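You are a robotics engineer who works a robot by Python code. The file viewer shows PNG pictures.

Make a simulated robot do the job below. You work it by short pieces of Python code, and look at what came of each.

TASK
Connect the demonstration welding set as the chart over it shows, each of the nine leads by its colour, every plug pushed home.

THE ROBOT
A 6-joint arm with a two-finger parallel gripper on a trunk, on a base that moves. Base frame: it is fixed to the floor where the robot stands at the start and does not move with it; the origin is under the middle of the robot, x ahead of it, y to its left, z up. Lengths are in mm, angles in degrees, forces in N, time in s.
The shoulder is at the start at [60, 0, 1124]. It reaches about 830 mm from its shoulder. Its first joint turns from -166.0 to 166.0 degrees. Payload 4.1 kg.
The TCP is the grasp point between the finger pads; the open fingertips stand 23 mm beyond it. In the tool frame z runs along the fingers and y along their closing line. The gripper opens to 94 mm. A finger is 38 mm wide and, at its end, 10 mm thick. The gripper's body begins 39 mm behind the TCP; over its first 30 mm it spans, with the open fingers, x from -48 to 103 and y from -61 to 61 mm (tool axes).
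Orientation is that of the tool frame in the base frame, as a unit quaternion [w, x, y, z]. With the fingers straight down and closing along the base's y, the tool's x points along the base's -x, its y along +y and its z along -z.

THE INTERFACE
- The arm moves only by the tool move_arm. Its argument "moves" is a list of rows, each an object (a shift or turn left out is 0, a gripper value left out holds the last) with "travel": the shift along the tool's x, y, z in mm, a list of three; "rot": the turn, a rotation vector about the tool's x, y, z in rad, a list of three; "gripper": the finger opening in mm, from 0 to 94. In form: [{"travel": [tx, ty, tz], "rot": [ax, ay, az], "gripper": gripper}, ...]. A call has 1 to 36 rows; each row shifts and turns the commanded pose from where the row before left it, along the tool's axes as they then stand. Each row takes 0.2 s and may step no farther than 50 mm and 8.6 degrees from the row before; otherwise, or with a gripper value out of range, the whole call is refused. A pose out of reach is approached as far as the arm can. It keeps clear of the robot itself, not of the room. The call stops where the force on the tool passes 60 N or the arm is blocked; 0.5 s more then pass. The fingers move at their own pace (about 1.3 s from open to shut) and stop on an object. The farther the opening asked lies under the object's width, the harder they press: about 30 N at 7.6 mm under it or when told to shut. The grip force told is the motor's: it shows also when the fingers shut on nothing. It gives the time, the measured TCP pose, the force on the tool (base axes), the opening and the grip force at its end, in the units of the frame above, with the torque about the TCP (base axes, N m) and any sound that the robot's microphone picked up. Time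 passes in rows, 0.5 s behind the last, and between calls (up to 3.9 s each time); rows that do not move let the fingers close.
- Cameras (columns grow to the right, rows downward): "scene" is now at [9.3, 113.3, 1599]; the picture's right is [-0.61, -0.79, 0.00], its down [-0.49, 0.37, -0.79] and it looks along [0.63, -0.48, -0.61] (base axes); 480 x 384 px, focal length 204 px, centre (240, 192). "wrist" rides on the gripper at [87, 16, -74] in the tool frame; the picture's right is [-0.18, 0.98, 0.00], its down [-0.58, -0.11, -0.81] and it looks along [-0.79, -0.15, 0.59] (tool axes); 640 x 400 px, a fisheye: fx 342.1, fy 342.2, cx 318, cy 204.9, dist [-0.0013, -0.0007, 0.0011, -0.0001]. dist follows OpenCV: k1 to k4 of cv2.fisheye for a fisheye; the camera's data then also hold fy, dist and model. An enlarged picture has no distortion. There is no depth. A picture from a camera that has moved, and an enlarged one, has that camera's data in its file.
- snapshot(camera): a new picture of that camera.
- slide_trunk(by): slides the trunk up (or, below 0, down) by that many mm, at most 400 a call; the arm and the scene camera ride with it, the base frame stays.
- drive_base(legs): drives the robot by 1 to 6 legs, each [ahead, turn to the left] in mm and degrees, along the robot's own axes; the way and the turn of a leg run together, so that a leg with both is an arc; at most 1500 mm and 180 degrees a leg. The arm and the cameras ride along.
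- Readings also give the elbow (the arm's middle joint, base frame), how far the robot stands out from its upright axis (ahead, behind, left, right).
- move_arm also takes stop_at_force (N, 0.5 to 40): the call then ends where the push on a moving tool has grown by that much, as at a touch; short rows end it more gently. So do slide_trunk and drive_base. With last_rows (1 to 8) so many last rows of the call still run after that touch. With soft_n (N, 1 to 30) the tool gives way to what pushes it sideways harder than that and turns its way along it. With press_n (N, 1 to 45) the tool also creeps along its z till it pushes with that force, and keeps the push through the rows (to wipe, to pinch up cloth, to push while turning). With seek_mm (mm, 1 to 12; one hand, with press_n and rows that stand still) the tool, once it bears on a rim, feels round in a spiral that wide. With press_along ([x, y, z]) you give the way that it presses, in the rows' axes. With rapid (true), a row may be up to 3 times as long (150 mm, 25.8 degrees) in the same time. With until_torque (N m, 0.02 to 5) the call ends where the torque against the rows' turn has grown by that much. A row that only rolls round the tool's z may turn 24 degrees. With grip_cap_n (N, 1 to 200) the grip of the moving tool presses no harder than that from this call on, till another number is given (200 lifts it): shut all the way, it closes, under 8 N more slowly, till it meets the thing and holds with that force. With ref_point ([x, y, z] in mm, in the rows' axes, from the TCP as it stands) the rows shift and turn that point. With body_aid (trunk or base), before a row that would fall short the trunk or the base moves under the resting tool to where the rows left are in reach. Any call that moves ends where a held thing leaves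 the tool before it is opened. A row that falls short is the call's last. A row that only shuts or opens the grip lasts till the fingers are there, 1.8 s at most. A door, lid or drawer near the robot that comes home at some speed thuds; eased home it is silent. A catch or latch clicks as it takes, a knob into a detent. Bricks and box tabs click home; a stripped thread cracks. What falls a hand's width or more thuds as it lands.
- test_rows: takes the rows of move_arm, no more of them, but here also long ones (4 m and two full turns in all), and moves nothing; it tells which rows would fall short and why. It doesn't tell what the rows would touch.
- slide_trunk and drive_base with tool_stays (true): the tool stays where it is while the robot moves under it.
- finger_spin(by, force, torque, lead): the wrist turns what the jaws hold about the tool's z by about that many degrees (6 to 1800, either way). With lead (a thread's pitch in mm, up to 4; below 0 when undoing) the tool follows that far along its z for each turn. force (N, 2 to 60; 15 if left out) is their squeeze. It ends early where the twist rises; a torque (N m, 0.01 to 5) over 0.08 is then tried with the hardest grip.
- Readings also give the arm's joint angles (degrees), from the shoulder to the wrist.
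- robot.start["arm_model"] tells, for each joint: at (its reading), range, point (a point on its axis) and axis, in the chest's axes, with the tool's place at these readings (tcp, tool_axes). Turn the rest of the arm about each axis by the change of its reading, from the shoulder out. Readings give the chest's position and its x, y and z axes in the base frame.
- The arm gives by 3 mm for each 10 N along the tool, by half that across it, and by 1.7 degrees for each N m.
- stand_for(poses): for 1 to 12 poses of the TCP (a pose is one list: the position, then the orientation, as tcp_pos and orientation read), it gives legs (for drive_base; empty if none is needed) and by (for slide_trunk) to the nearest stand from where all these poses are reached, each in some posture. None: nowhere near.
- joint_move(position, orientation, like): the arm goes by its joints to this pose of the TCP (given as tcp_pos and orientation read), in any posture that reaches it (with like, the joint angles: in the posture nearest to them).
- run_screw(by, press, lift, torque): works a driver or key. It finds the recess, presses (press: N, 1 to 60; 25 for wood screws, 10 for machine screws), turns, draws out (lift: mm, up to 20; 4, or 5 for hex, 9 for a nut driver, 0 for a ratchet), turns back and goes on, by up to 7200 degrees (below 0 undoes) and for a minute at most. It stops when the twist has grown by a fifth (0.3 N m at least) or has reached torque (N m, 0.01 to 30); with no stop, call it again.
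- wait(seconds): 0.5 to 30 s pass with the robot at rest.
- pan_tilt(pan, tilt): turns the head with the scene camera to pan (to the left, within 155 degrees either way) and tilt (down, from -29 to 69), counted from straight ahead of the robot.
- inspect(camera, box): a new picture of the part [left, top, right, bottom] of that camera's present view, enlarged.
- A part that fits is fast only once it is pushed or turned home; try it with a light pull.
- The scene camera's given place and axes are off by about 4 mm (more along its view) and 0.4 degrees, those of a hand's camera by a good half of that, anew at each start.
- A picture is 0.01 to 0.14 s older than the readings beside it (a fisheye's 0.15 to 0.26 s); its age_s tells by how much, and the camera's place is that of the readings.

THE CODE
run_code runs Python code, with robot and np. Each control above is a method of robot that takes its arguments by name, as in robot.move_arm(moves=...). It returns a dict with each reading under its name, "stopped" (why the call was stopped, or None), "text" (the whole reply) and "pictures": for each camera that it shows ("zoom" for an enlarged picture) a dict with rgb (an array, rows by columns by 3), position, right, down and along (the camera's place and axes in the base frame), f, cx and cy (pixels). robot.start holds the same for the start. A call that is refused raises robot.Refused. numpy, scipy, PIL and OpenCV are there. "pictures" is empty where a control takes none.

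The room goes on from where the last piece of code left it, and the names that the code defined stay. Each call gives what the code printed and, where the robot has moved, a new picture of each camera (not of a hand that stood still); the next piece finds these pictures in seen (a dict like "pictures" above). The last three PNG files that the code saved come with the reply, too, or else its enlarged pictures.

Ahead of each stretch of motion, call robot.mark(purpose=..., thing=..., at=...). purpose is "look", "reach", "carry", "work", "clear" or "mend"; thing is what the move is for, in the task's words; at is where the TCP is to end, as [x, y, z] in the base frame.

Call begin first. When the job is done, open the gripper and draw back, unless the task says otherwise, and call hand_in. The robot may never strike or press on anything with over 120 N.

Request:
begin()

```text
The code runs in /workdir/runs/start0.
clock: 0.0
tcp_pos: [349.3, 233.9, 1281.1]
orientation: [0.0, 0.0, 1.0, 0.001]
ft_force: [-0.6, -0.1, 0.6]
torque: [0.02, 0.01, 0.01]
width: 94.2
finger_force: 0.2
joint angles: [-38.8, -0.4, 0.0, 93.0, 0.0, 87.5, 38.8]
elbow: [86.9, 22.0, 1435.0]
trunk travel left (down, up): [-554.0, 36.0]
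robot x, y, heading: [-2.9, 0.1, -0.2]
stands out: [402.0, 255.0, 294.0, 268.0]
chest position: [-0.4, -0.1, 1122.9]
chest axes: [[1.0, 0.0, 0.0], [0.0, 1.0, -0.0001], [0.0, 0.0001, 1.0]]
head pan, tilt: [-37.6, 37.8]
at 0 s; pictures: scene, wrist
```

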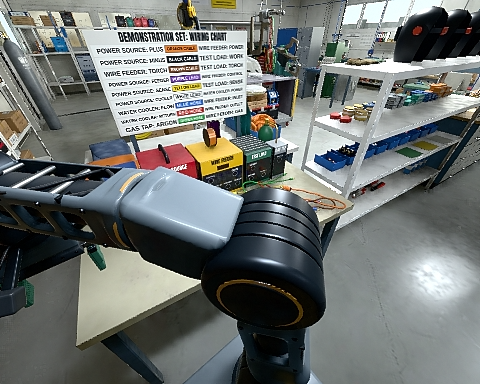

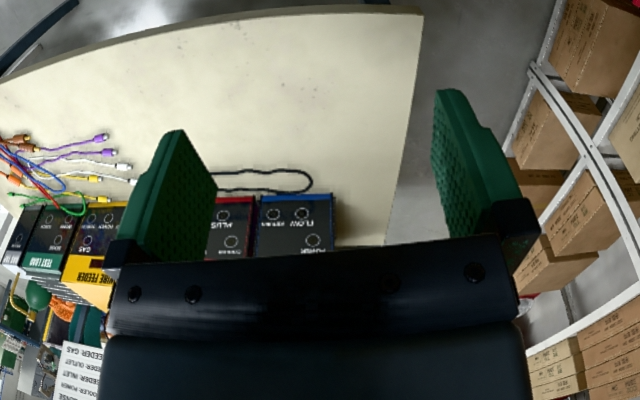

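```python
print(robot.start.keys())
for k,v in robot.start.items():
    if k not in('pictures',): print(k, v)
for c,p in robot.start['pictures'].items():
    print(c,{k:(v if k!='rgb' else v.shape) for k,v in p.items()})
r=robot.inspect(camera='scene',box=[80,20,260,150])
print(r['text'])
print({k:(v if k!='rgb' else v.shape) for k,v in r['pictures']['zoom'].items()})
r=robot.inspect(camera='scene',box=[120,120,360,240])
```

```text
dict_keys(['stopped', 'text', 'clock', 'tcp_pos', 'orientation', 'ft_force', 'torque', 'width', 'finger_force', 'joint angles', 'elbow', 'trunk travel left (down, up)', 'robot x, y, heading', 'stands out', 'chest position', 'chest axes', 'head pan, tilt', 'pictures', 'arm_model'])
stopped None
text clock: 0.0
tcp_pos: [349.3, 233.9, 1281.1]
orientation: [0.0, 0.0, 1.0, 0.001]
ft_force: [-0.6, -0.1, 0.6]
torque: [0.02, 0.01, 0.01]
width: 94.2
finger_force: 0.2
joint angles: [-38.8, -0.4, 0.0, 93.0, 0.0, 87.5, 38.8]
elbow: [86.9, 22.0, 1435.0]
trunk travel left (down, up): [-554.0, 36.0]
robot x, y, heading: [-2.9, 0.1, -0.2]
stands out: [402.0, 255.0, 294.0, 268.0]
chest position: [-0.4, -0.1, 1122.9]
chest axes: [[1.0, 0.0, 0.0], [0.0, 1.0, -0.0001], [0.0, 0.0001, 1.0]]
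head pan, tilt: [-37.6, 37.8]
clock 0.0
tcp_pos [349.3, 233.9, 1281.1]
orientation [0.0, 0.0, 1.0, 0.001]
ft_force [-0.6, -0.1, 0.6]
torque [0.02, 0.01, 0.01]
width 94.2
finger_force 0.2
joint angles [-38.8, -0.4, 0.0, 93.0, 0.0, 87.5, 38.8]
elbow [86.9, 22.0, 1435.0]
trunk travel left (down, up) [-554.0, 36.0]
robot x, y, heading [-2.9, 0.1, -0.2]
stands out [402.0, 255.0, 294.0, 268.0]
chest position [-0.4, -0.1, 1122.9]
chest axes [[1.0, 0.0, 0.0], [0.0, 1.0, -0.0001], [0.0, 0.0001, 1.0]]
head pan, tilt [-37.6, 37.8]
arm_model {'at': [-38.84, -0.43, 0.0, 92.95, -0.01, 87.48, 38.83], 'range': [[-164.0, 164.0], [-84.0, 118.0], [0.0, 0.0], [2.0, 147.0], [-164.0, 164.0], [-115.0, 115.0], [-172.0, 172.0]], 'point': [[60.0, -0.1, -160.8], [60.0, -0.1, 0.1], [59.5, -0.6, 93.7], [86.4, 21.1, 312.5], [171.5, 89.6, 344.0], [349.8, 233.1, 333.9], [349.8, 233.1, 263.9]], 'axis': [[0.0, 0.0001, -1.0], [-0.6271, 0.7789, 0.0001], [0.0, 0.0, 0.0], [-0.6271, 0.7789, 0.0001], [0.7782, 0.6265, -0.0439], [-0.6271, 0.7789, 0.0], [0.0, 0.0, -1.0]], 'slides': [False, False, False, False, False, False, False], 'tcp': [349.8, 233.1, 156.9], 'tool_axes': [[-1.0, -0.0002, 0.0], [-0.0002, 1.0, 0.0], [0.0, 0.0, -1.0]]}
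scene {'position': array([   9.3,  113.3, 1599. ]), 'right': array([-6.101e-01, -7.924e-01,  1.000e-04]), 'down': array([-0.4854,  0.3737, -0.7904]), 'along': array([ 0.6263, -0.4822, -0.6126]), 'f': 204.0, 'cx': 240.0, 'cy': 192.0, 'age_s': 0.049, 'rgb': (384, 480, 3)}
wrist {'position': array([ 262.7,  250.1, 1355. ]), 'right': array([ 0.1829,  0.9831, -0.0016]), 'down': array([ 0.581 , -0.1068,  0.8068]), 'along': array([ 0.7931, -0.1485, -0.5907]), 'f': 342.1, 'cx': 318.0, 'cy': 204.9, 'fy': 342.2, 'dist': array([-0.0013, -0.0007,  0.0011, -0.0001]), 'model': 'fisheye', 'age_s': 0.193, 'rgb': (400, 640, 3)}
2.67 times; it has an f, cx and cy of its own
{'position': array([   9.3,  113.3, 1599. ]), 'right': array([-6.101e-01, -7.924e-01,  1.000e-04]), 'down': array([-0.4854,  0.3737, -0.7904]), 'along': array([ 0.6263, -0.4822, -0.6126]), 'f': 544.1, 'cx': 426.7, 'cy': 477.3, 'age_s': 0.049, 'rgb': (384, 480, 3)}
at 0 s; pictures: 002_zoom.png, 003_zoom.png
```

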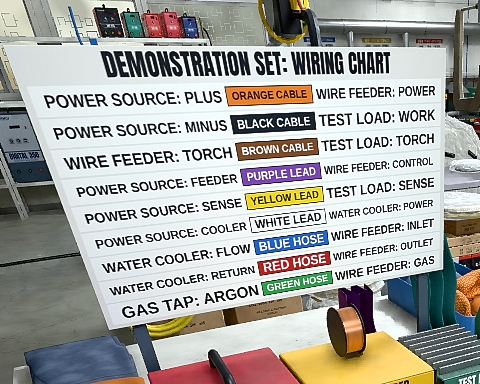

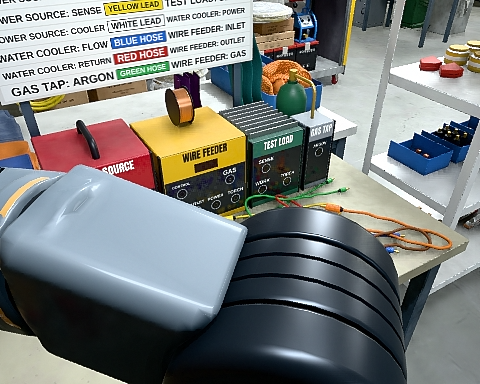

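```python
import cv2, PIL.Image as I
def save(p,name,rot=False,s=1):
    a=p['rgb'] if isinstance(p,dict) else p
    if rot: a=a[::-1,::-1]
    im=I.fromarray(np.ascontiguousarray(a))
    if s!=1: im=im.resize((int(im.width*s),int(im.height*s)),I.LANCZOS)
    im.save(name)
r=robot.inspect(camera='wrist',box=[0,110,200,270]); save(r['pictures']['zoom'],'a.png',True,1.5)
print(r['text'],{k:(v if k!='rgb' else v.shape) for k,v in r['pictures']['zoom'].items()})
r=robot.inspect(camera='wrist',box=[180,150,360,270]); save(r['pictures']['zoom'],'b.png',True,1.5)
r=robot.inspect(camera='scene',box=[90,25,250,140]); save(r['pictures']['zoom'],'c.png',False,2)
```

```text
1.80 times; it has an f, cx and cy of its own {'position': array([ 262.7,  250.1, 1355. ]), 'right': array([ 0.1829,  0.9831, -0.0016]), 'down': array([ 0.581 , -0.1068,  0.8068]), 'along': array([ 0.7931, -0.1485, -0.5907]), 'f': 614.5, 'cx': 860.8, 'cy': 362.2, 'age_s': 0.193, 'rgb': (640, 640, 3)}
at 0 s; pictures: a.png, b.png, c.png
```

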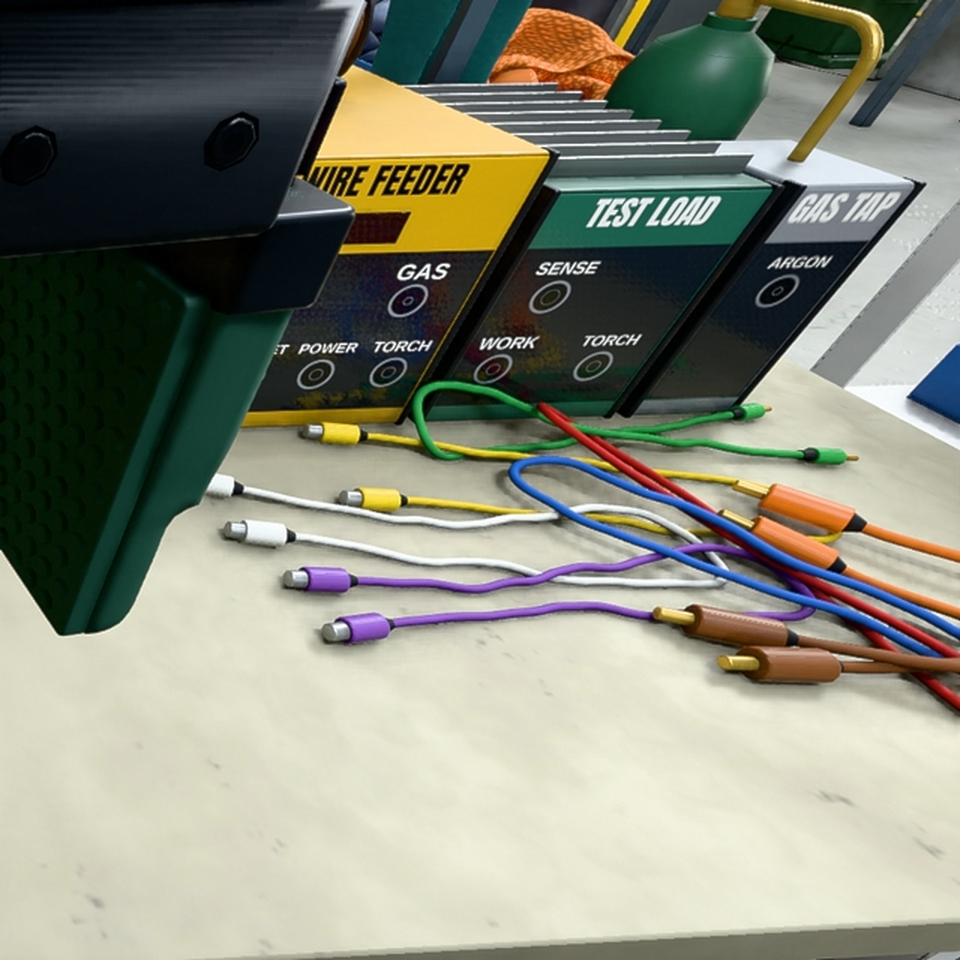

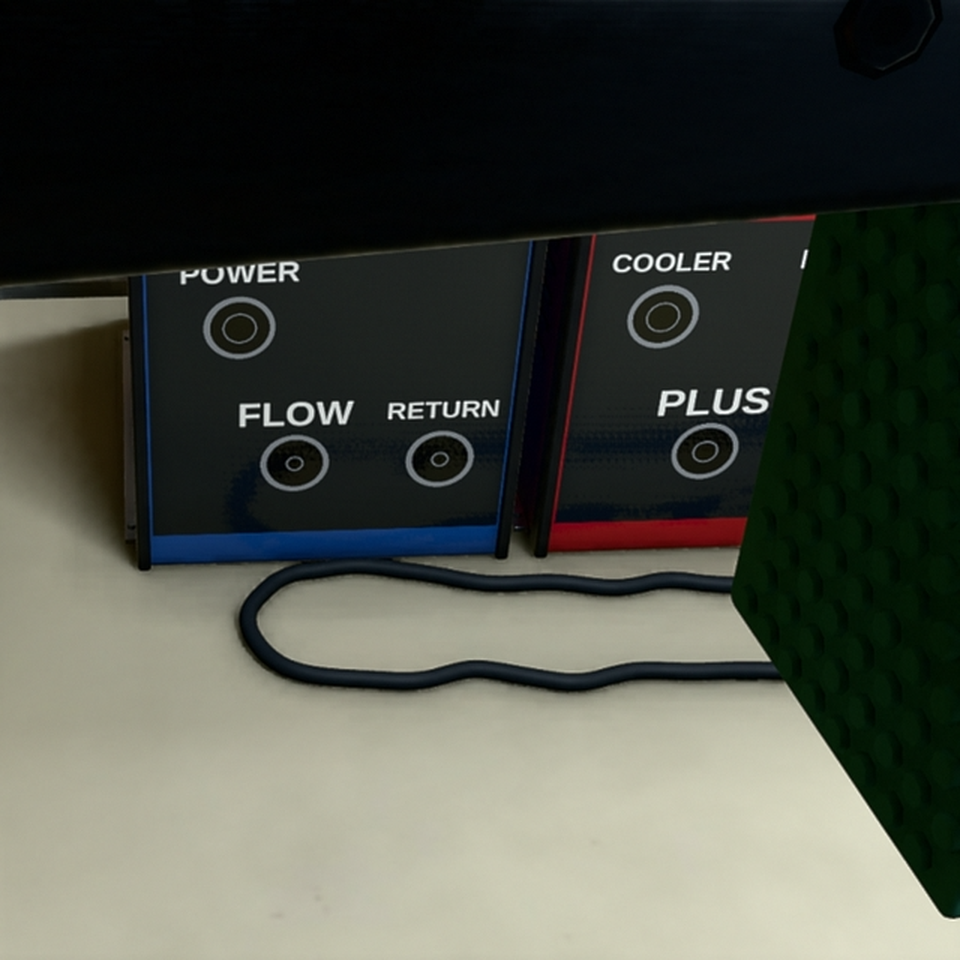

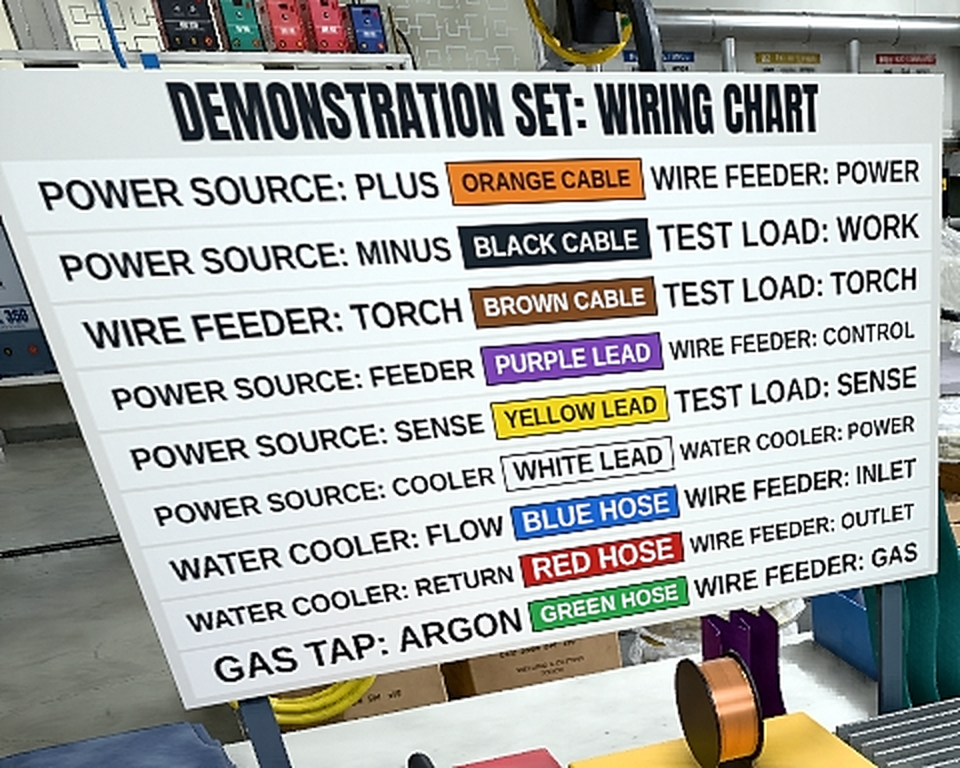

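```python
from scipy.spatial.transform import Rotation as Rot
import PIL.ImageDraw as ID
np.set_printoptions(precision=2,suppress=True,linewidth=160)
def nrm(v): v=np.array(v,float); return v/np.linalg.norm(v)
def camR(p):
    M=np.array([p['right'],p['down'],p['along']],float).T
    U,S,Vt=np.linalg.svd(M); return U@Vt
def ray(p,u,v):
    x=(u-p['cx'])/p['f']; y=(v-p['cy'])/p.get('fy',p['f'])
    if p.get('model')=='fisheye':
        td=np.hypot(x,y); k=p['dist']; t=td
        for _ in range(10): t=td/(1+k[0]*t**2+k[1]*t**4+k[2]*t**6+k[3]*t**8)
        d=np.array([x/td*np.sin(t),y/td*np.sin(t),np.cos(t)])
    else: d=nrm([x,y,1])
    return np.array(p['position'],float),camR(p)@d
def proj(p,X):
    c=(np.atleast_2d(X)-p['position'])@camR(p)
    if p.get('model')=='fisheye':
        r=np.hypot(c[:,0],c[:,1])+1e-9; t=np.arctan2(r,c[:,2]);k=p['dist']
        td=t*(1+k[0]*t**2+k[1]*t**4+k[2]*t**6+k[3]*t**8)
        o=np.c_[p['cx']+p['f']*td*c[:,0]/r,p['cy']+p['fy']*td*c[:,1]/r]
    else: o=np.c_[p['cx']+p['f']*c[:,0]/c[:,2],p['cy']+p['f']*c[:,1]/c[:,2]]
    return o[0] if np.ndim(X)==1 else o
def tri(rays):
    A=np.zeros((3,3));b=np.zeros(3)
    for o,d in rays:
        M=np.eye(3)-np.outer(d,d);A+=M;b+=M@o
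    X=np.linalg.solve(A,b)
    return X,[float(np.linalg.norm(np.cross(X-o,d))) for o,d in rays]
def onplane(r,n,c):
    o,d=r;n=np.array(n,float); return o+d*(c-o@n)/(d@n)
def onz(r,z): return onplane(r,[0,0,1],z)
Z={}
def zoom(cam,box,name=None):
    p=robot.inspect(camera=cam,box=[int(b) for b in box])['pictures']['zoom']
    if name: Z[name]=p
    return p
def show(p,name,s=2,rot=False,grid=50,marks=None,gamma=1):
    a=p['rgb']
    if gamma!=1: a=(255*(a/255.)**gamma).astype(np.uint8)
    h,w=a.shape[:2]
    if rot: a=a[::-1,::-1]
    im=I.fromarray(np.ascontiguousarray(a)).resize((int(w*s),int(h*s)),I.BICUBIC)
    d=ID.Draw(im)
    f=lambda u,v:(((w-u)*s,(h-v)*s) if rot else (u*s,v*s))
    if grid:
        for u in range(0,w,grid):
            x,_=f(u,0); d.line([(x,0),(x,8)],fill=(255,0,255)); d.text((x+2,8),str(u),fill=(255,0,255))
        for v in range(0,h,grid):
            _,y=f(0,v); d.line([(0,y),(8,y)],fill=(255,0,255)); d.text((10,y-4),str(v),fill=(255,0,255))
    if marks is not None:
        for m in marks:
            x,y=f(m[0],m[1]); d.line([(x-6,y),(x+6,y)],fill=(0,255,255)); d.line([(x,y-6),(x,y+6)],fill=(0,255,255))
    im.save(name)
W0=robot.inspect(camera='wrist',box=[0,110,200,270])['pictures']['zoom']
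p=zoom('scene',[200,150,300,230],'s1'); show(p,'a.png',2)
p=zoom('scene',[270,170,360,242],'s2'); show(p,'b.png',2)
p=zoom('wrist',[0,170,120,290],'w1'); show(p,'c.png',1.5)
for k in Z: print(k,Z[k]['f'],Z[k]['cx'],Z[k]['cy'],Z[k]['along'],Z[k]['rgb'].shape)
```

```text
s1 979.4 192.0 201.6 [ 0.63 -0.48 -0.61] (384, 480, 3)
s2 1088.2 -160.0 117.3 [ 0.63 -0.48 -0.61] (384, 480, 3)
w1 871.9 1210.9 222.2 [ 0.79 -0.15 -0.59] (640, 640, 3)
at 0 s; pictures: a.png, b.png, c.png
```

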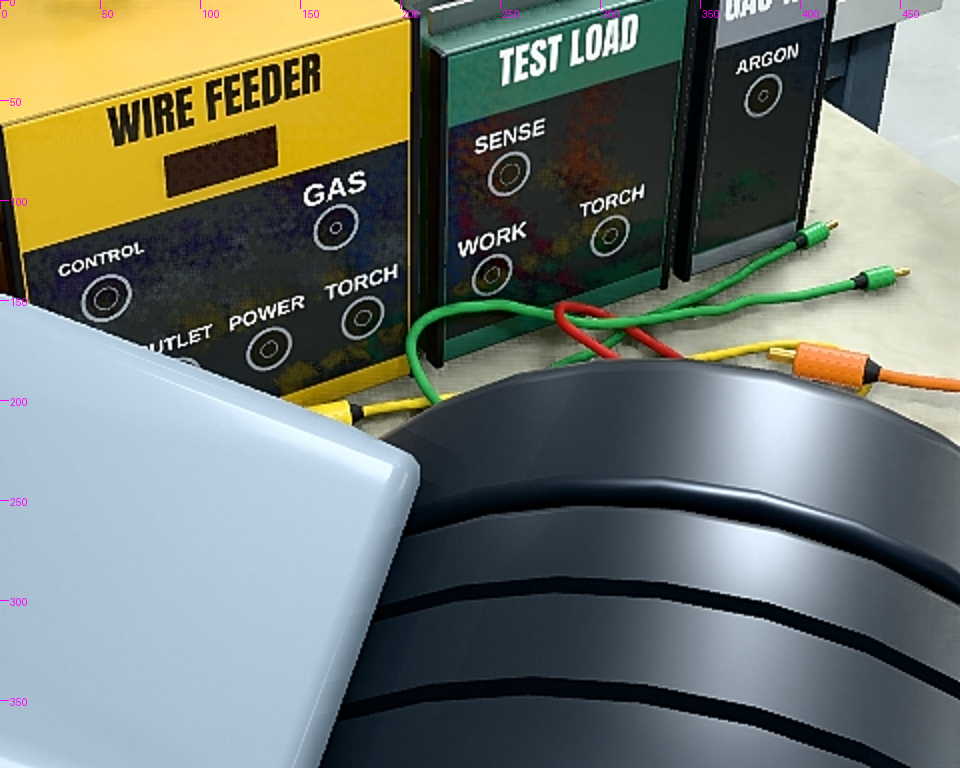

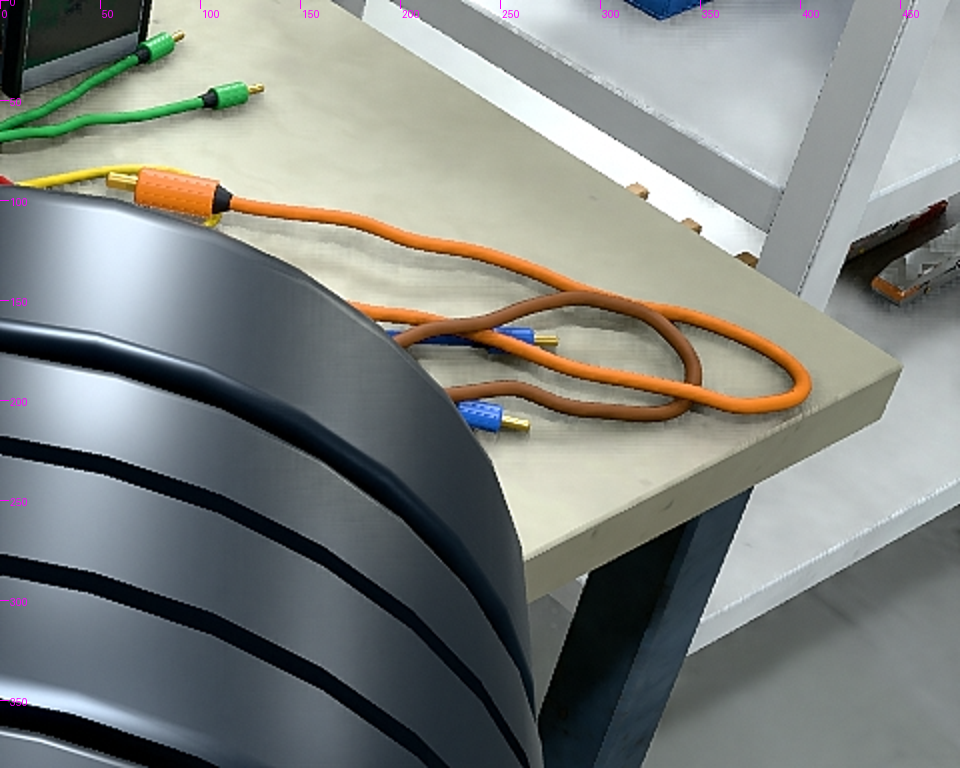

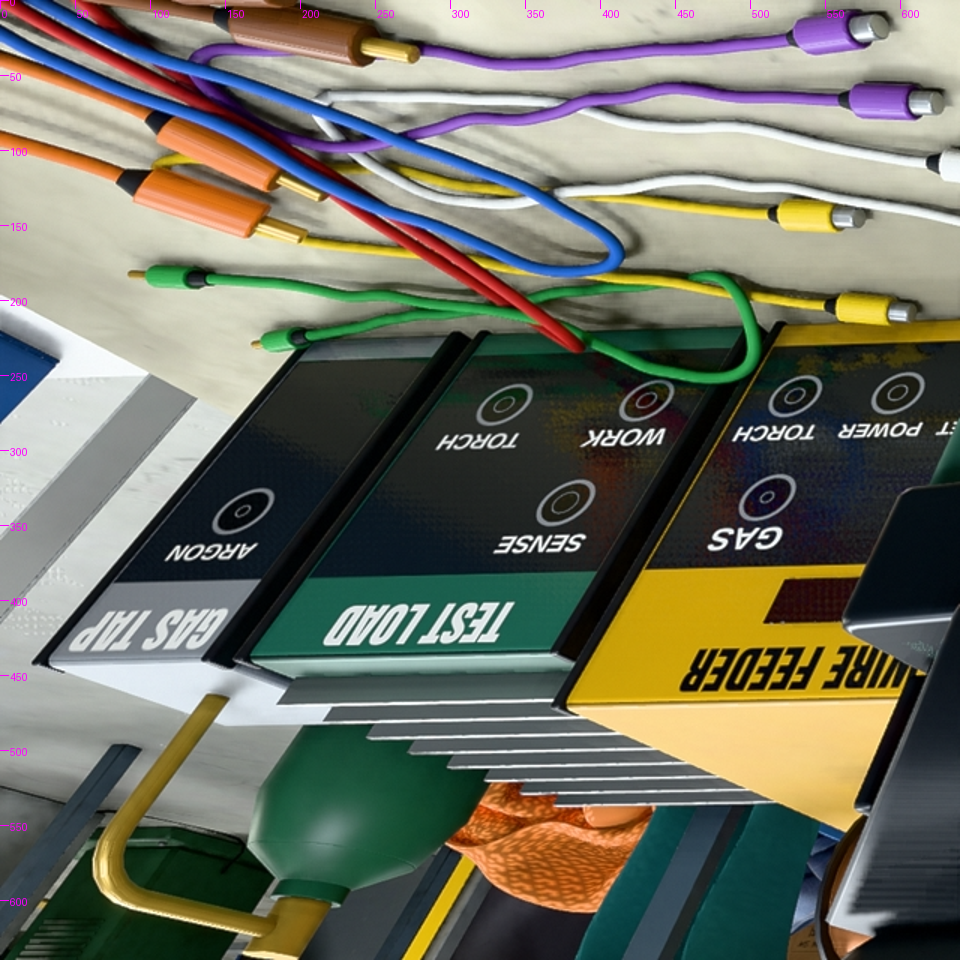

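```python
def T2(a,b): 
    return tri([ray(Z['s1'],a[0]/2,a[1]/2),ray(Z['w1'],b[0]/1.5,b[1]/1.5)])
pts={'argon':((763,95),(243,511)),'tsense':((509.5,173),(566,502)),'ttorch':((610,235.5),(504,404)),'work':((492,274),(646,400)),
'gas':((336,227),(768,497)),'ftorch':((363,317.5),(795,396)),'fpower':((268.5,348.5),(897,393)),
'g1':((818,233),(277,341)),'g2':((880,277),(167,277)),'or':((830,367),(200,203)),'fcorner':((414,18),(560,708)),'fbot':((437,367),(778,324))}
for k,(a,b) in pts.items(): print(k,*T2(a,b))
```

```text
argon [ 744.8  -754.52  992.94] [6.309649209573386, 6.30964920957325]
tsense [ 770.03 -563.67  992.83] [5.906022079716802, 5.906022079716515]
ttorch [ 758.83 -641.48  924.19] [6.538547842389818, 6.538547842389952]
work [ 769.9  -552.77  924.99] [6.292295582072324, 6.292295582072395]
gas [ 784.03 -444.55  993.91] [5.9139268989991045, 5.9139268989990725]
ftorch [ 781.23 -461.17  925.47] [6.519043847378505, 6.5190438473785015]
fpower [ 786.98 -396.44  927.68] [6.237876540066175, 6.237876540066531]
g1 [ 730.   -812.43  874.7 ] [7.5310437081012696, 7.53104370810125]
g2 [ 667.02 -803.96  875.19] [7.0202346772599755, 7.020234677259925]
or [ 613.04 -694.43  882.8 ] [7.15820434676077, 7.1582043467604315]
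fcorner [ 776.78 -493.89 1113.71] [6.288380899251626, 6.288380899251692]
fbot [ 799.81 -533.6   846.81] [8.509764850289471, 8.509764850289613]
at 0 s; pictures: none, as the robot has not moved
```

```python
def ortho(p,z,xr,yr,res=1.0):
    # image: up = +x, left = +y
    xs=np.arange(xr[1],xr[0],-res); ys=np.arange(yr[1],yr[0],-res)
    X,Y=np.meshgrid(xs,ys,indexing='ij')
    P=np.c_[X.ravel(),Y.ravel(),np.full(X.size,z)]
    uv=proj(p,P).astype(np.float32)
    c=(P-p['position'])@camR(p); 
    if p.get('model')!='fisheye': uv[c[:,2]<0]=-10
    return cv2.remap(p['rgb'],uv[:,0].reshape(X.shape)-.5,uv[:,1].reshape(X.shape)-.5,cv2.INTER_CUBIC)
def saveortho(a,name,xr,yr,res,step=100):
    im=I.fromarray(a);d=ID.Draw(im)
    for x in range(int(np.ceil(xr[0]/step))*step,int(xr[1]),step):
        v=(xr[1]-x)/res; d.line([(0,v),(12,v)],fill=(255,0,255)); d.text((14,v-5),str(x),fill=(255,0,255))
        for y in range(int(np.ceil(yr[0]/step))*step,int(yr[1]),step):
            u=(yr[1]-y)/res; d.line([(u-2,v),(u+2,v)],fill=(255,0,255)); d.line([(u,v-2),(u,v+2)],fill=(255,0,255))
    for y in range(int(np.ceil(yr[0]/step))*step,int(yr[1]),step):
        u=(yr[1]-y)/res; d.line([(u,0),(u,12)],fill=(255,0,255)); d.text((u+2,12),str(y),fill=(255,0,255))
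    im.save(name)
xr=(100,1200);yr=(-1200,500)
saveortho(ortho(robot.start['pictures']['wrist'],862,xr,yr,1.4),'a.png',xr,yr,1.4)
saveortho(ortho(robot.start['pictures']['scene'],862,xr,yr,1.4),'b.png',xr,yr,1.4)
```

```text
at 0 s; pictures: a.png, b.png
```

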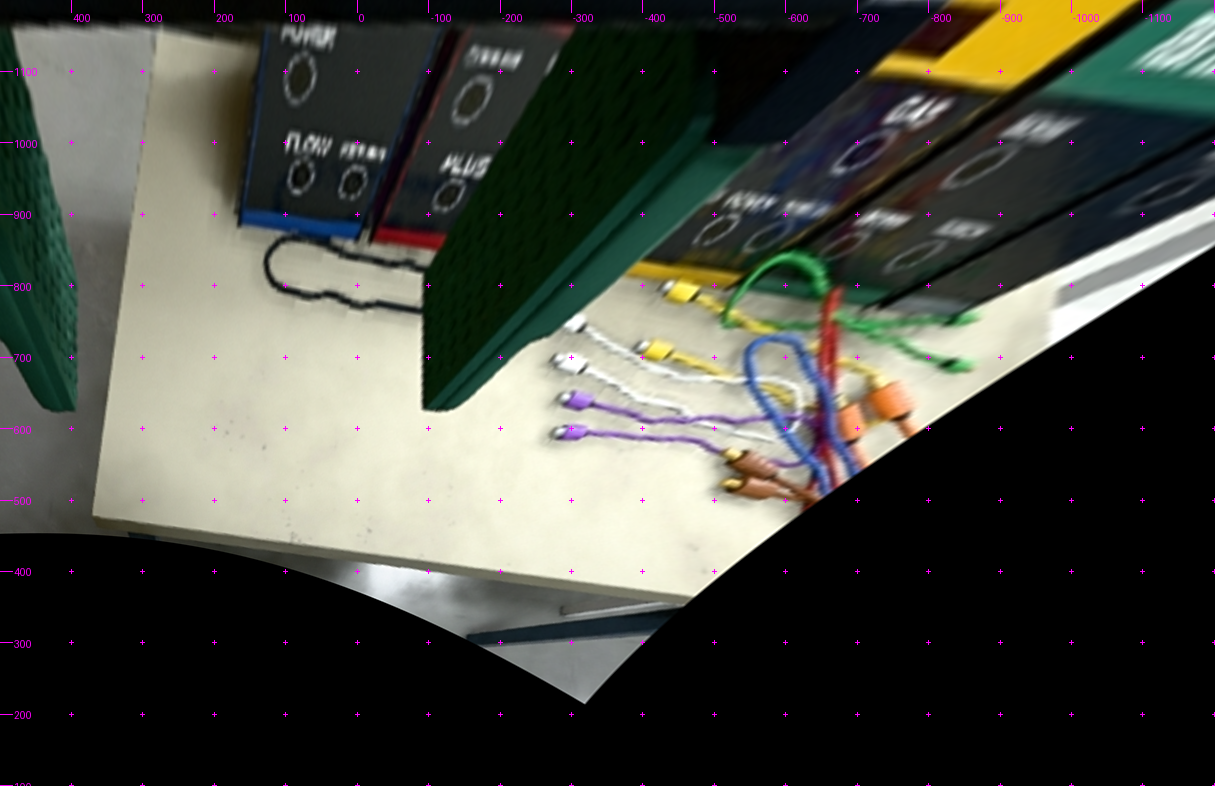

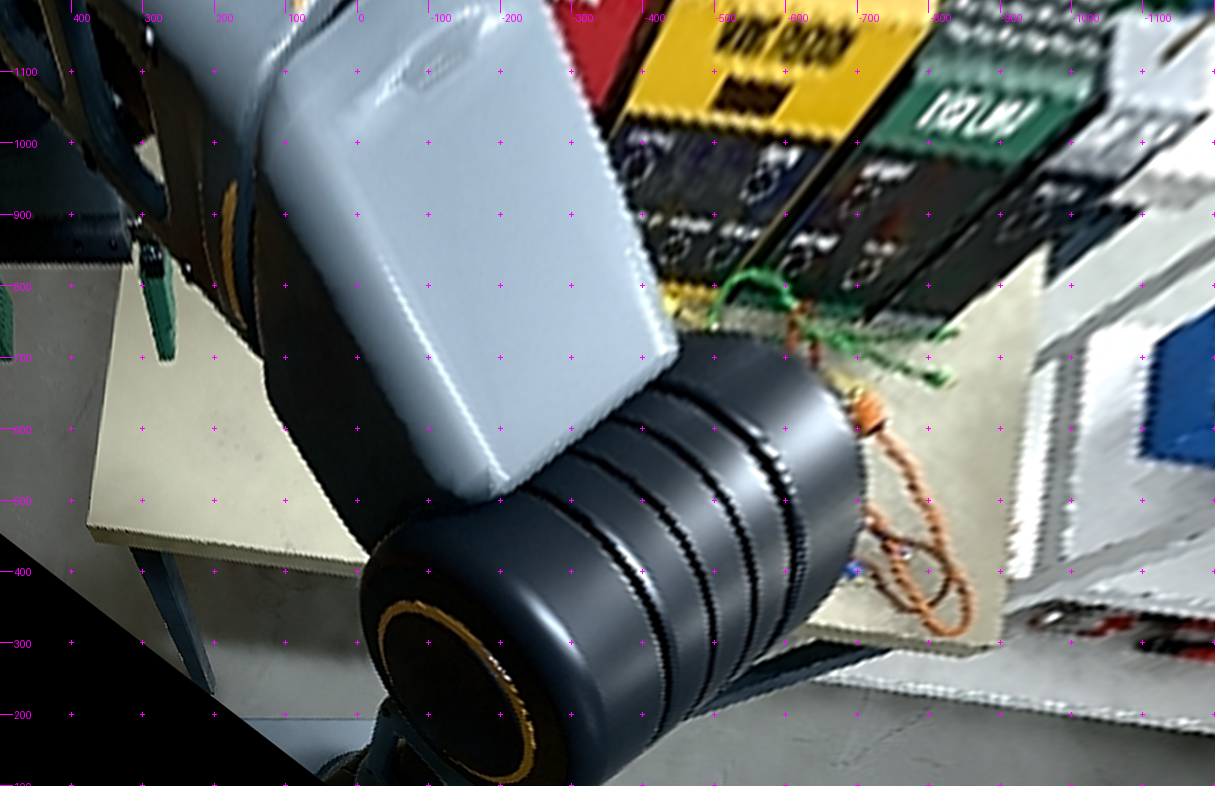

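```python
def qR(q): return Rot.from_quat([q[1],q[2],q[3],q[0]]).as_matrix()
def Rq(R):
    q=Rot.from_matrix(R).as_quat(); return [float(q[3]),float(q[0]),float(q[1]),float(q[2])]
S=robot.start
P0=np.array(S['tcp_pos']);R0=qR(S['orientation'])
def planeview(p,o,a,b,ar,br,res):
    A=np.arange(ar[0],ar[1],res);B=np.arange(br[0],br[1],res)
    AA,BB=np.meshgrid(A,B)
    P=np.array(o)+AA.ravel()[:,None]*np.array(a)+BB.ravel()[:,None]*np.array(b)
    uv=proj(p,P).astype(np.float32)
    return cv2.remap(p['rgb'],uv[:,0].reshape(AA.shape)-.5,uv[:,1].reshape(AA.shape)-.5,cv2.INTER_CUBIC)
def saveplane(a,name,ar,br,res,step=10,gamma=1):
    a=(255*(a/255.)**gamma).astype(np.uint8)
    im=I.fromarray(a);d=ID.Draw(im)
    As=range(int(np.ceil(ar[0]/step))*step,int(ar[1]),step);Bs=range(int(np.ceil(br[0]/step))*step,int(br[1]),step)
    for x in As:
        u=(x-ar[0])/res; d.text((u+2,2),str(x),fill=(255,0,255))
        for y in Bs:
            v=(y-br[0])/res; d.line([(u-2,v),(u+2,v)],fill=(255,0,255)); d.line([(u,v-2),(u,v+2)],fill=(255,0,255))
    for y in Bs: d.text((2,(y-br[0])/res-5),str(y),fill=(255,0,255))
    if name: im.save(name)
    return im
p=zoom('wrist',[400,70,560,270]); 
a=planeview(p,P0+R0[:,1]*47.1,R0[:,0],R0[:,2],(-50,50),(-50,40),0.125); saveplane(a,'a.png',(-50,50),(-50,40),0.125,gamma=0.6)
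p=zoom('wrist',[90,110,250,290]); 
a=planeview(p,P0-R0[:,1]*47.1,R0[:,0],R0[:,2],(-50,50),(-50,40),0.125); saveplane(a,'b.png',(-50,50),(-50,40),0.125,gamma=0.6)
p=zoom('scene',[0,200,130,330]); show(p,'c.png',2,gamma=0.7)
```

```text
at 0 s; pictures: a.png, b.png, c.png
```

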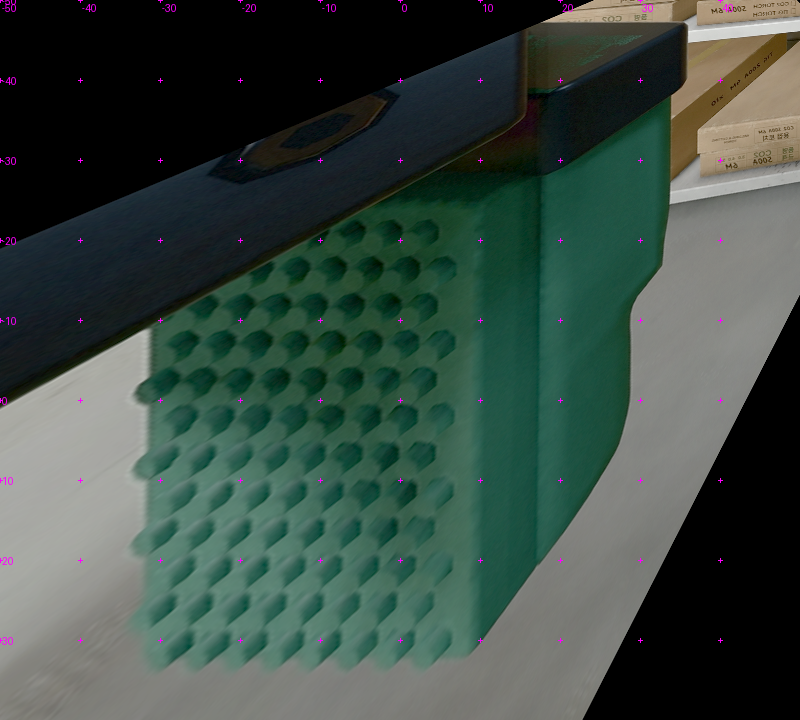

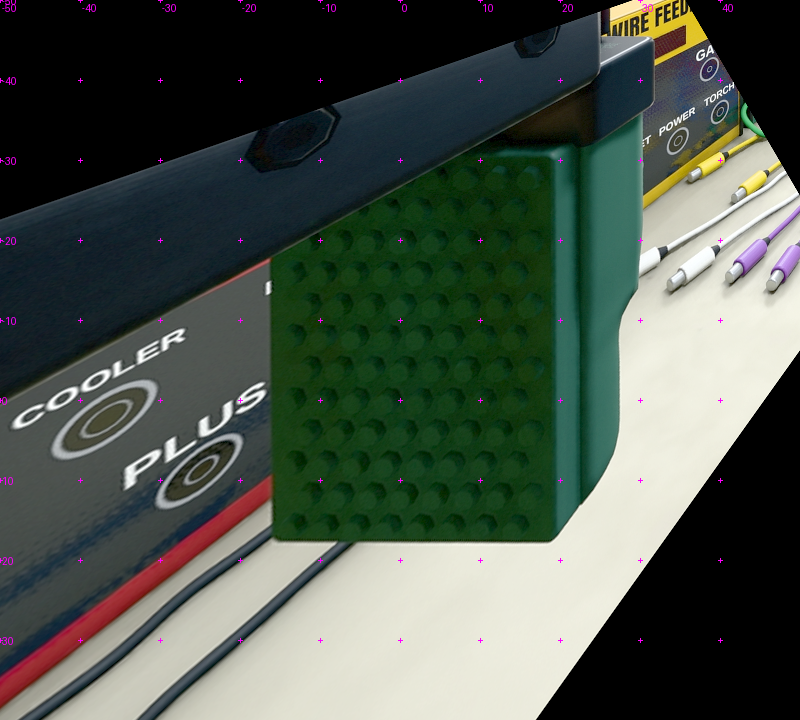

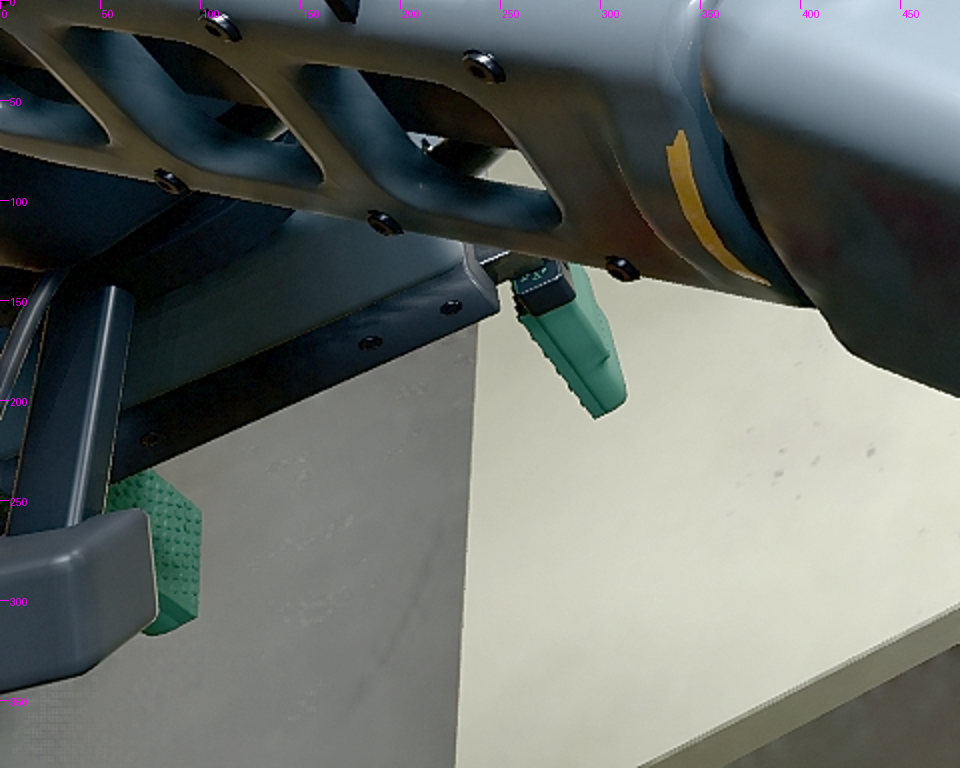

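```python
p=zoom('wrist',[60,120,135,195]); 
xr=(560,780);yr=(-460,-240)
saveortho(ortho(p,872,xr,yr,0.25),'a.png',xr,yr,0.25,20)
p=zoom('scene',[265,170,330,222]); 
xr=(560,780);yr=(-870,-650)
saveortho(ortho(p,875,xr,yr,0.25),'b.png',xr,yr,0.25,20)
p=zoom('wrist',[255,195,330,255]); show(p,'c.png',1.5,rot=True,gamma=0.7)
```

```text
at 0 s; pictures: a.png, b.png, c.png
```

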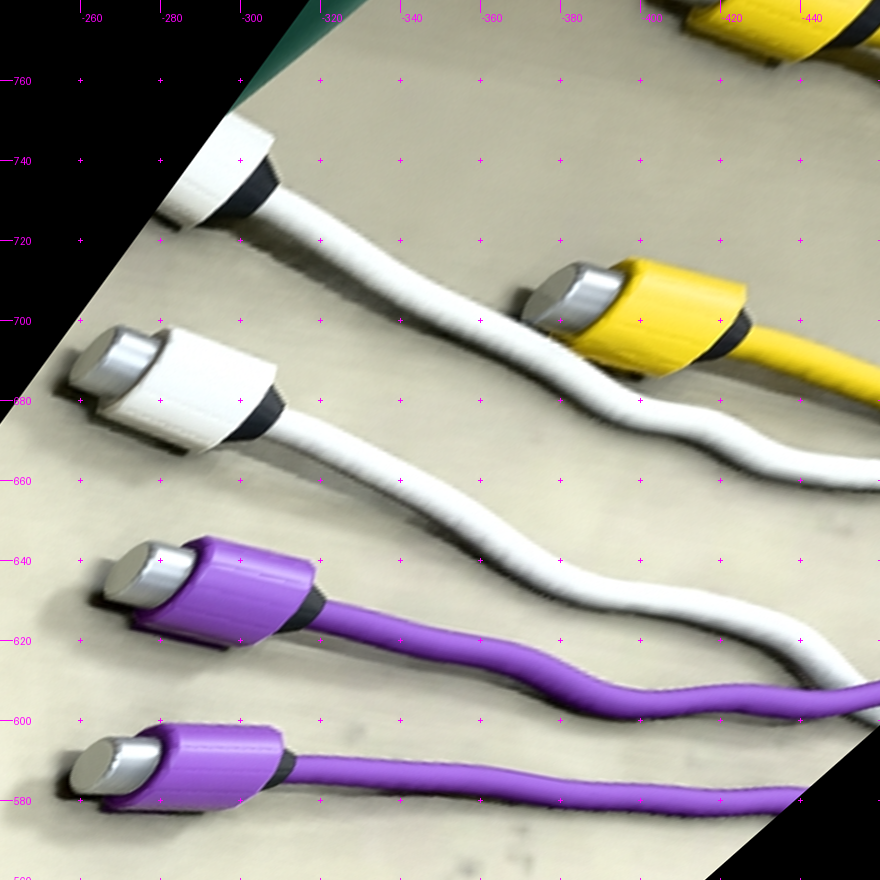

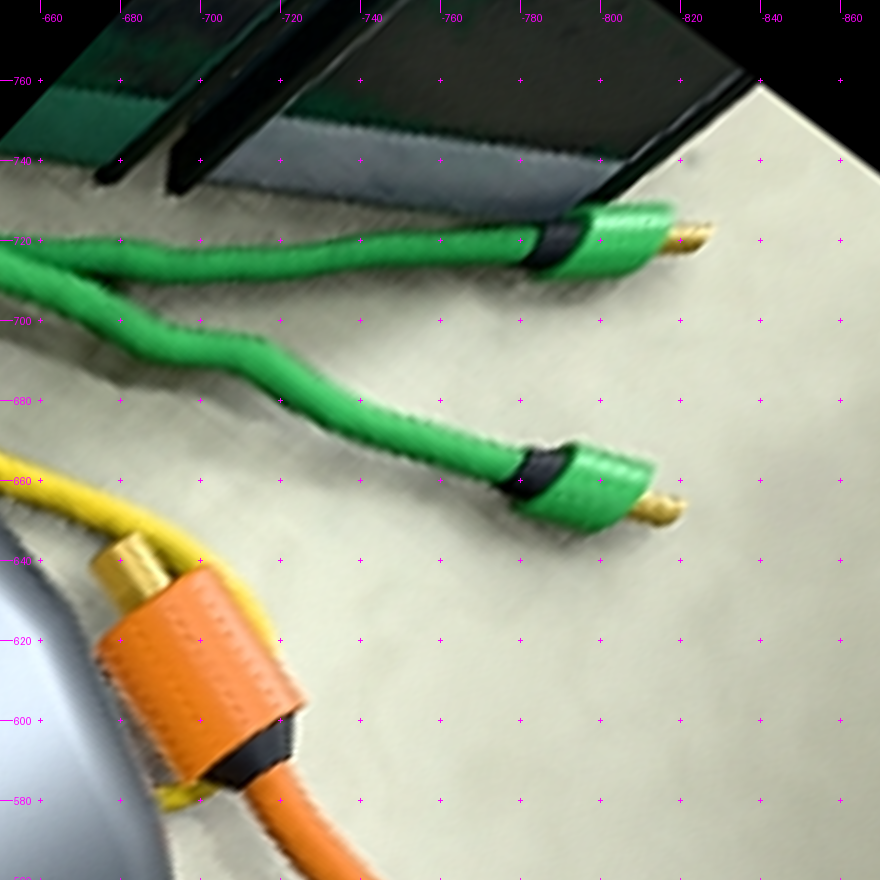

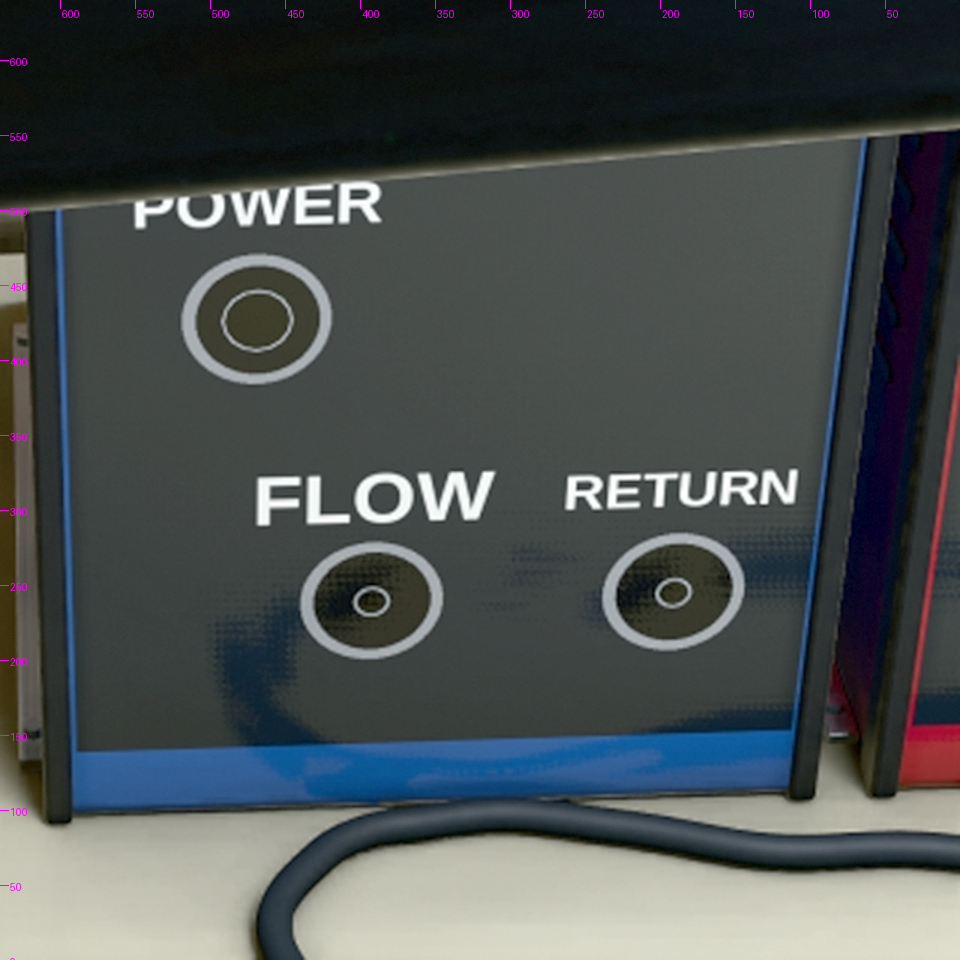

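```python
robot.mark(purpose='look',thing='room under the table',at=[349,234,1281])
r=robot.pan_tilt(pan=5,tilt=58)
print(r['text'])
print({k:(v if k!='rgb' else v.shape) for k,v in r['pictures'].get('scene',{}).items()})
```

```text
clock: 1.5
tcp_pos: [349.3, 233.9, 1281.1]
orientation: [0.0, 0.0, 1.0, 0.001]
ft_force: [0.1, 0.4, 0.5]
torque: [-0.02, 0.01, 0.03]
width: 94.2
finger_force: 0.0
joint angles: [-38.8, -0.4, 0.0, 93.0, 0.0, 87.5, 38.8]
elbow: [86.9, 22.0, 1435.0]
trunk travel left (down, up): [-554.0, 36.0]
robot x, y, heading: [-2.9, 0.1, -0.2]
stands out: [402.0, 255.0, 294.0, 268.0]
chest position: [-0.4, -0.1, 1122.9]
chest axes: [[1.0, 0.0, 0.0], [0.0, 1.0, -0.0001], [0.0, 0.0001, 1.0]]
head pan, tilt: [4.9, 58.0]
{}
at 2 s; pictures: scene, wrist
```

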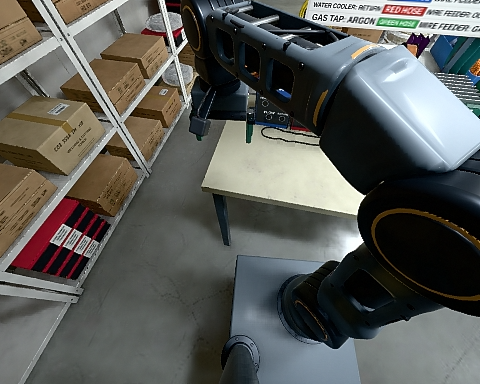

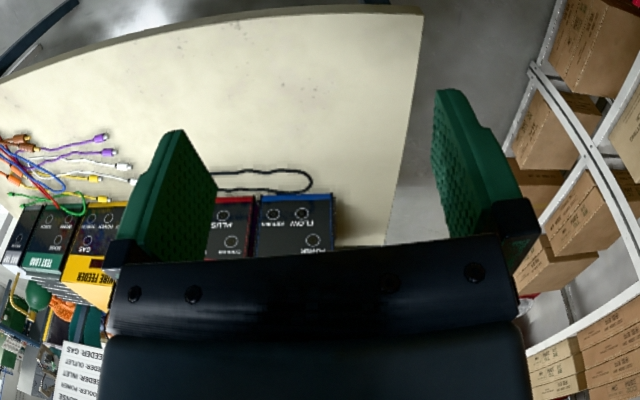

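```python
sc=seen['scene']; print({k:(v if k!='rgb' else v.shape) for k,v in sc.items()})
p=zoom('scene',[170,50,290,160],'g'); show(p,'a.png',2,gamma=0.6)
p=zoom('scene',[180,170,460,384],'bs'); show(p,'b.png',2,gamma=0.7)
for z in (700,800,850,900,950): print(z,[onz(ray(sc,*uv),z) for uv in [(237,255),(330,261),(229,335),(354,340),(300,305)]])
print(onz(ray(sc,226,245),0), onz(ray(sc,201,187),862), onz(ray(sc,350,212),862))
```

```text
{'position': array([   9.3,  172.5, 1571. ]), 'right': array([ 0.09, -1.  ,  0.  ]), 'down': array([-0.84, -0.07, -0.53]), 'along': array([ 0.53,  0.05, -0.85]), 'f': 204.0, 'cx': 240.0, 'cy': 192.0, 'age_s': 0.042, 'rgb': (384, 480, 3)}
700 [array([238.22, 204.8 , 700.  ]), array([ 246.77, -182.63,  700.  ]), array([-39.83, 206.86, 700.  ]), array([ -16.88, -226.21,  700.  ]), array([ 74.34, -47.22, 700.  ])]
800 [array([211.94, 201.09, 800.  ]), array([ 219.51, -141.86,  800.  ]), array([-34.19, 202.92, 800.  ]), array([ -13.88, -180.43,  800.  ]), array([ 66.88, -22.  , 800.  ])]
850 [array([198.8 , 199.24, 850.  ]), array([ 205.87, -121.47,  850.  ]), array([-31.37, 200.94, 850.  ]), array([ -12.37, -157.54,  850.  ]), array([ 63.14,  -9.38, 850.  ])]
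900 [array([185.66, 197.38, 900.  ]), array([ 192.24, -101.09,  900.  ]), array([-28.55, 198.97, 900.  ]), array([ -10.87, -134.65,  900.  ]), array([ 59.41,   3.23, 900.  ])]
950 [array([172.52, 195.53, 950.  ]), array([178.61, -80.7 , 950.  ]), array([-25.73, 197.  , 950.  ]), array([  -9.37, -111.77,  950.  ]), array([ 55.68,  15.84, 950.  ])]
[491.74 323.59   0.  ] [461.37 374.2  862.  ] [ 396.45 -220.69  862.  ]
at 2 s; pictures: a.png, b.png
```

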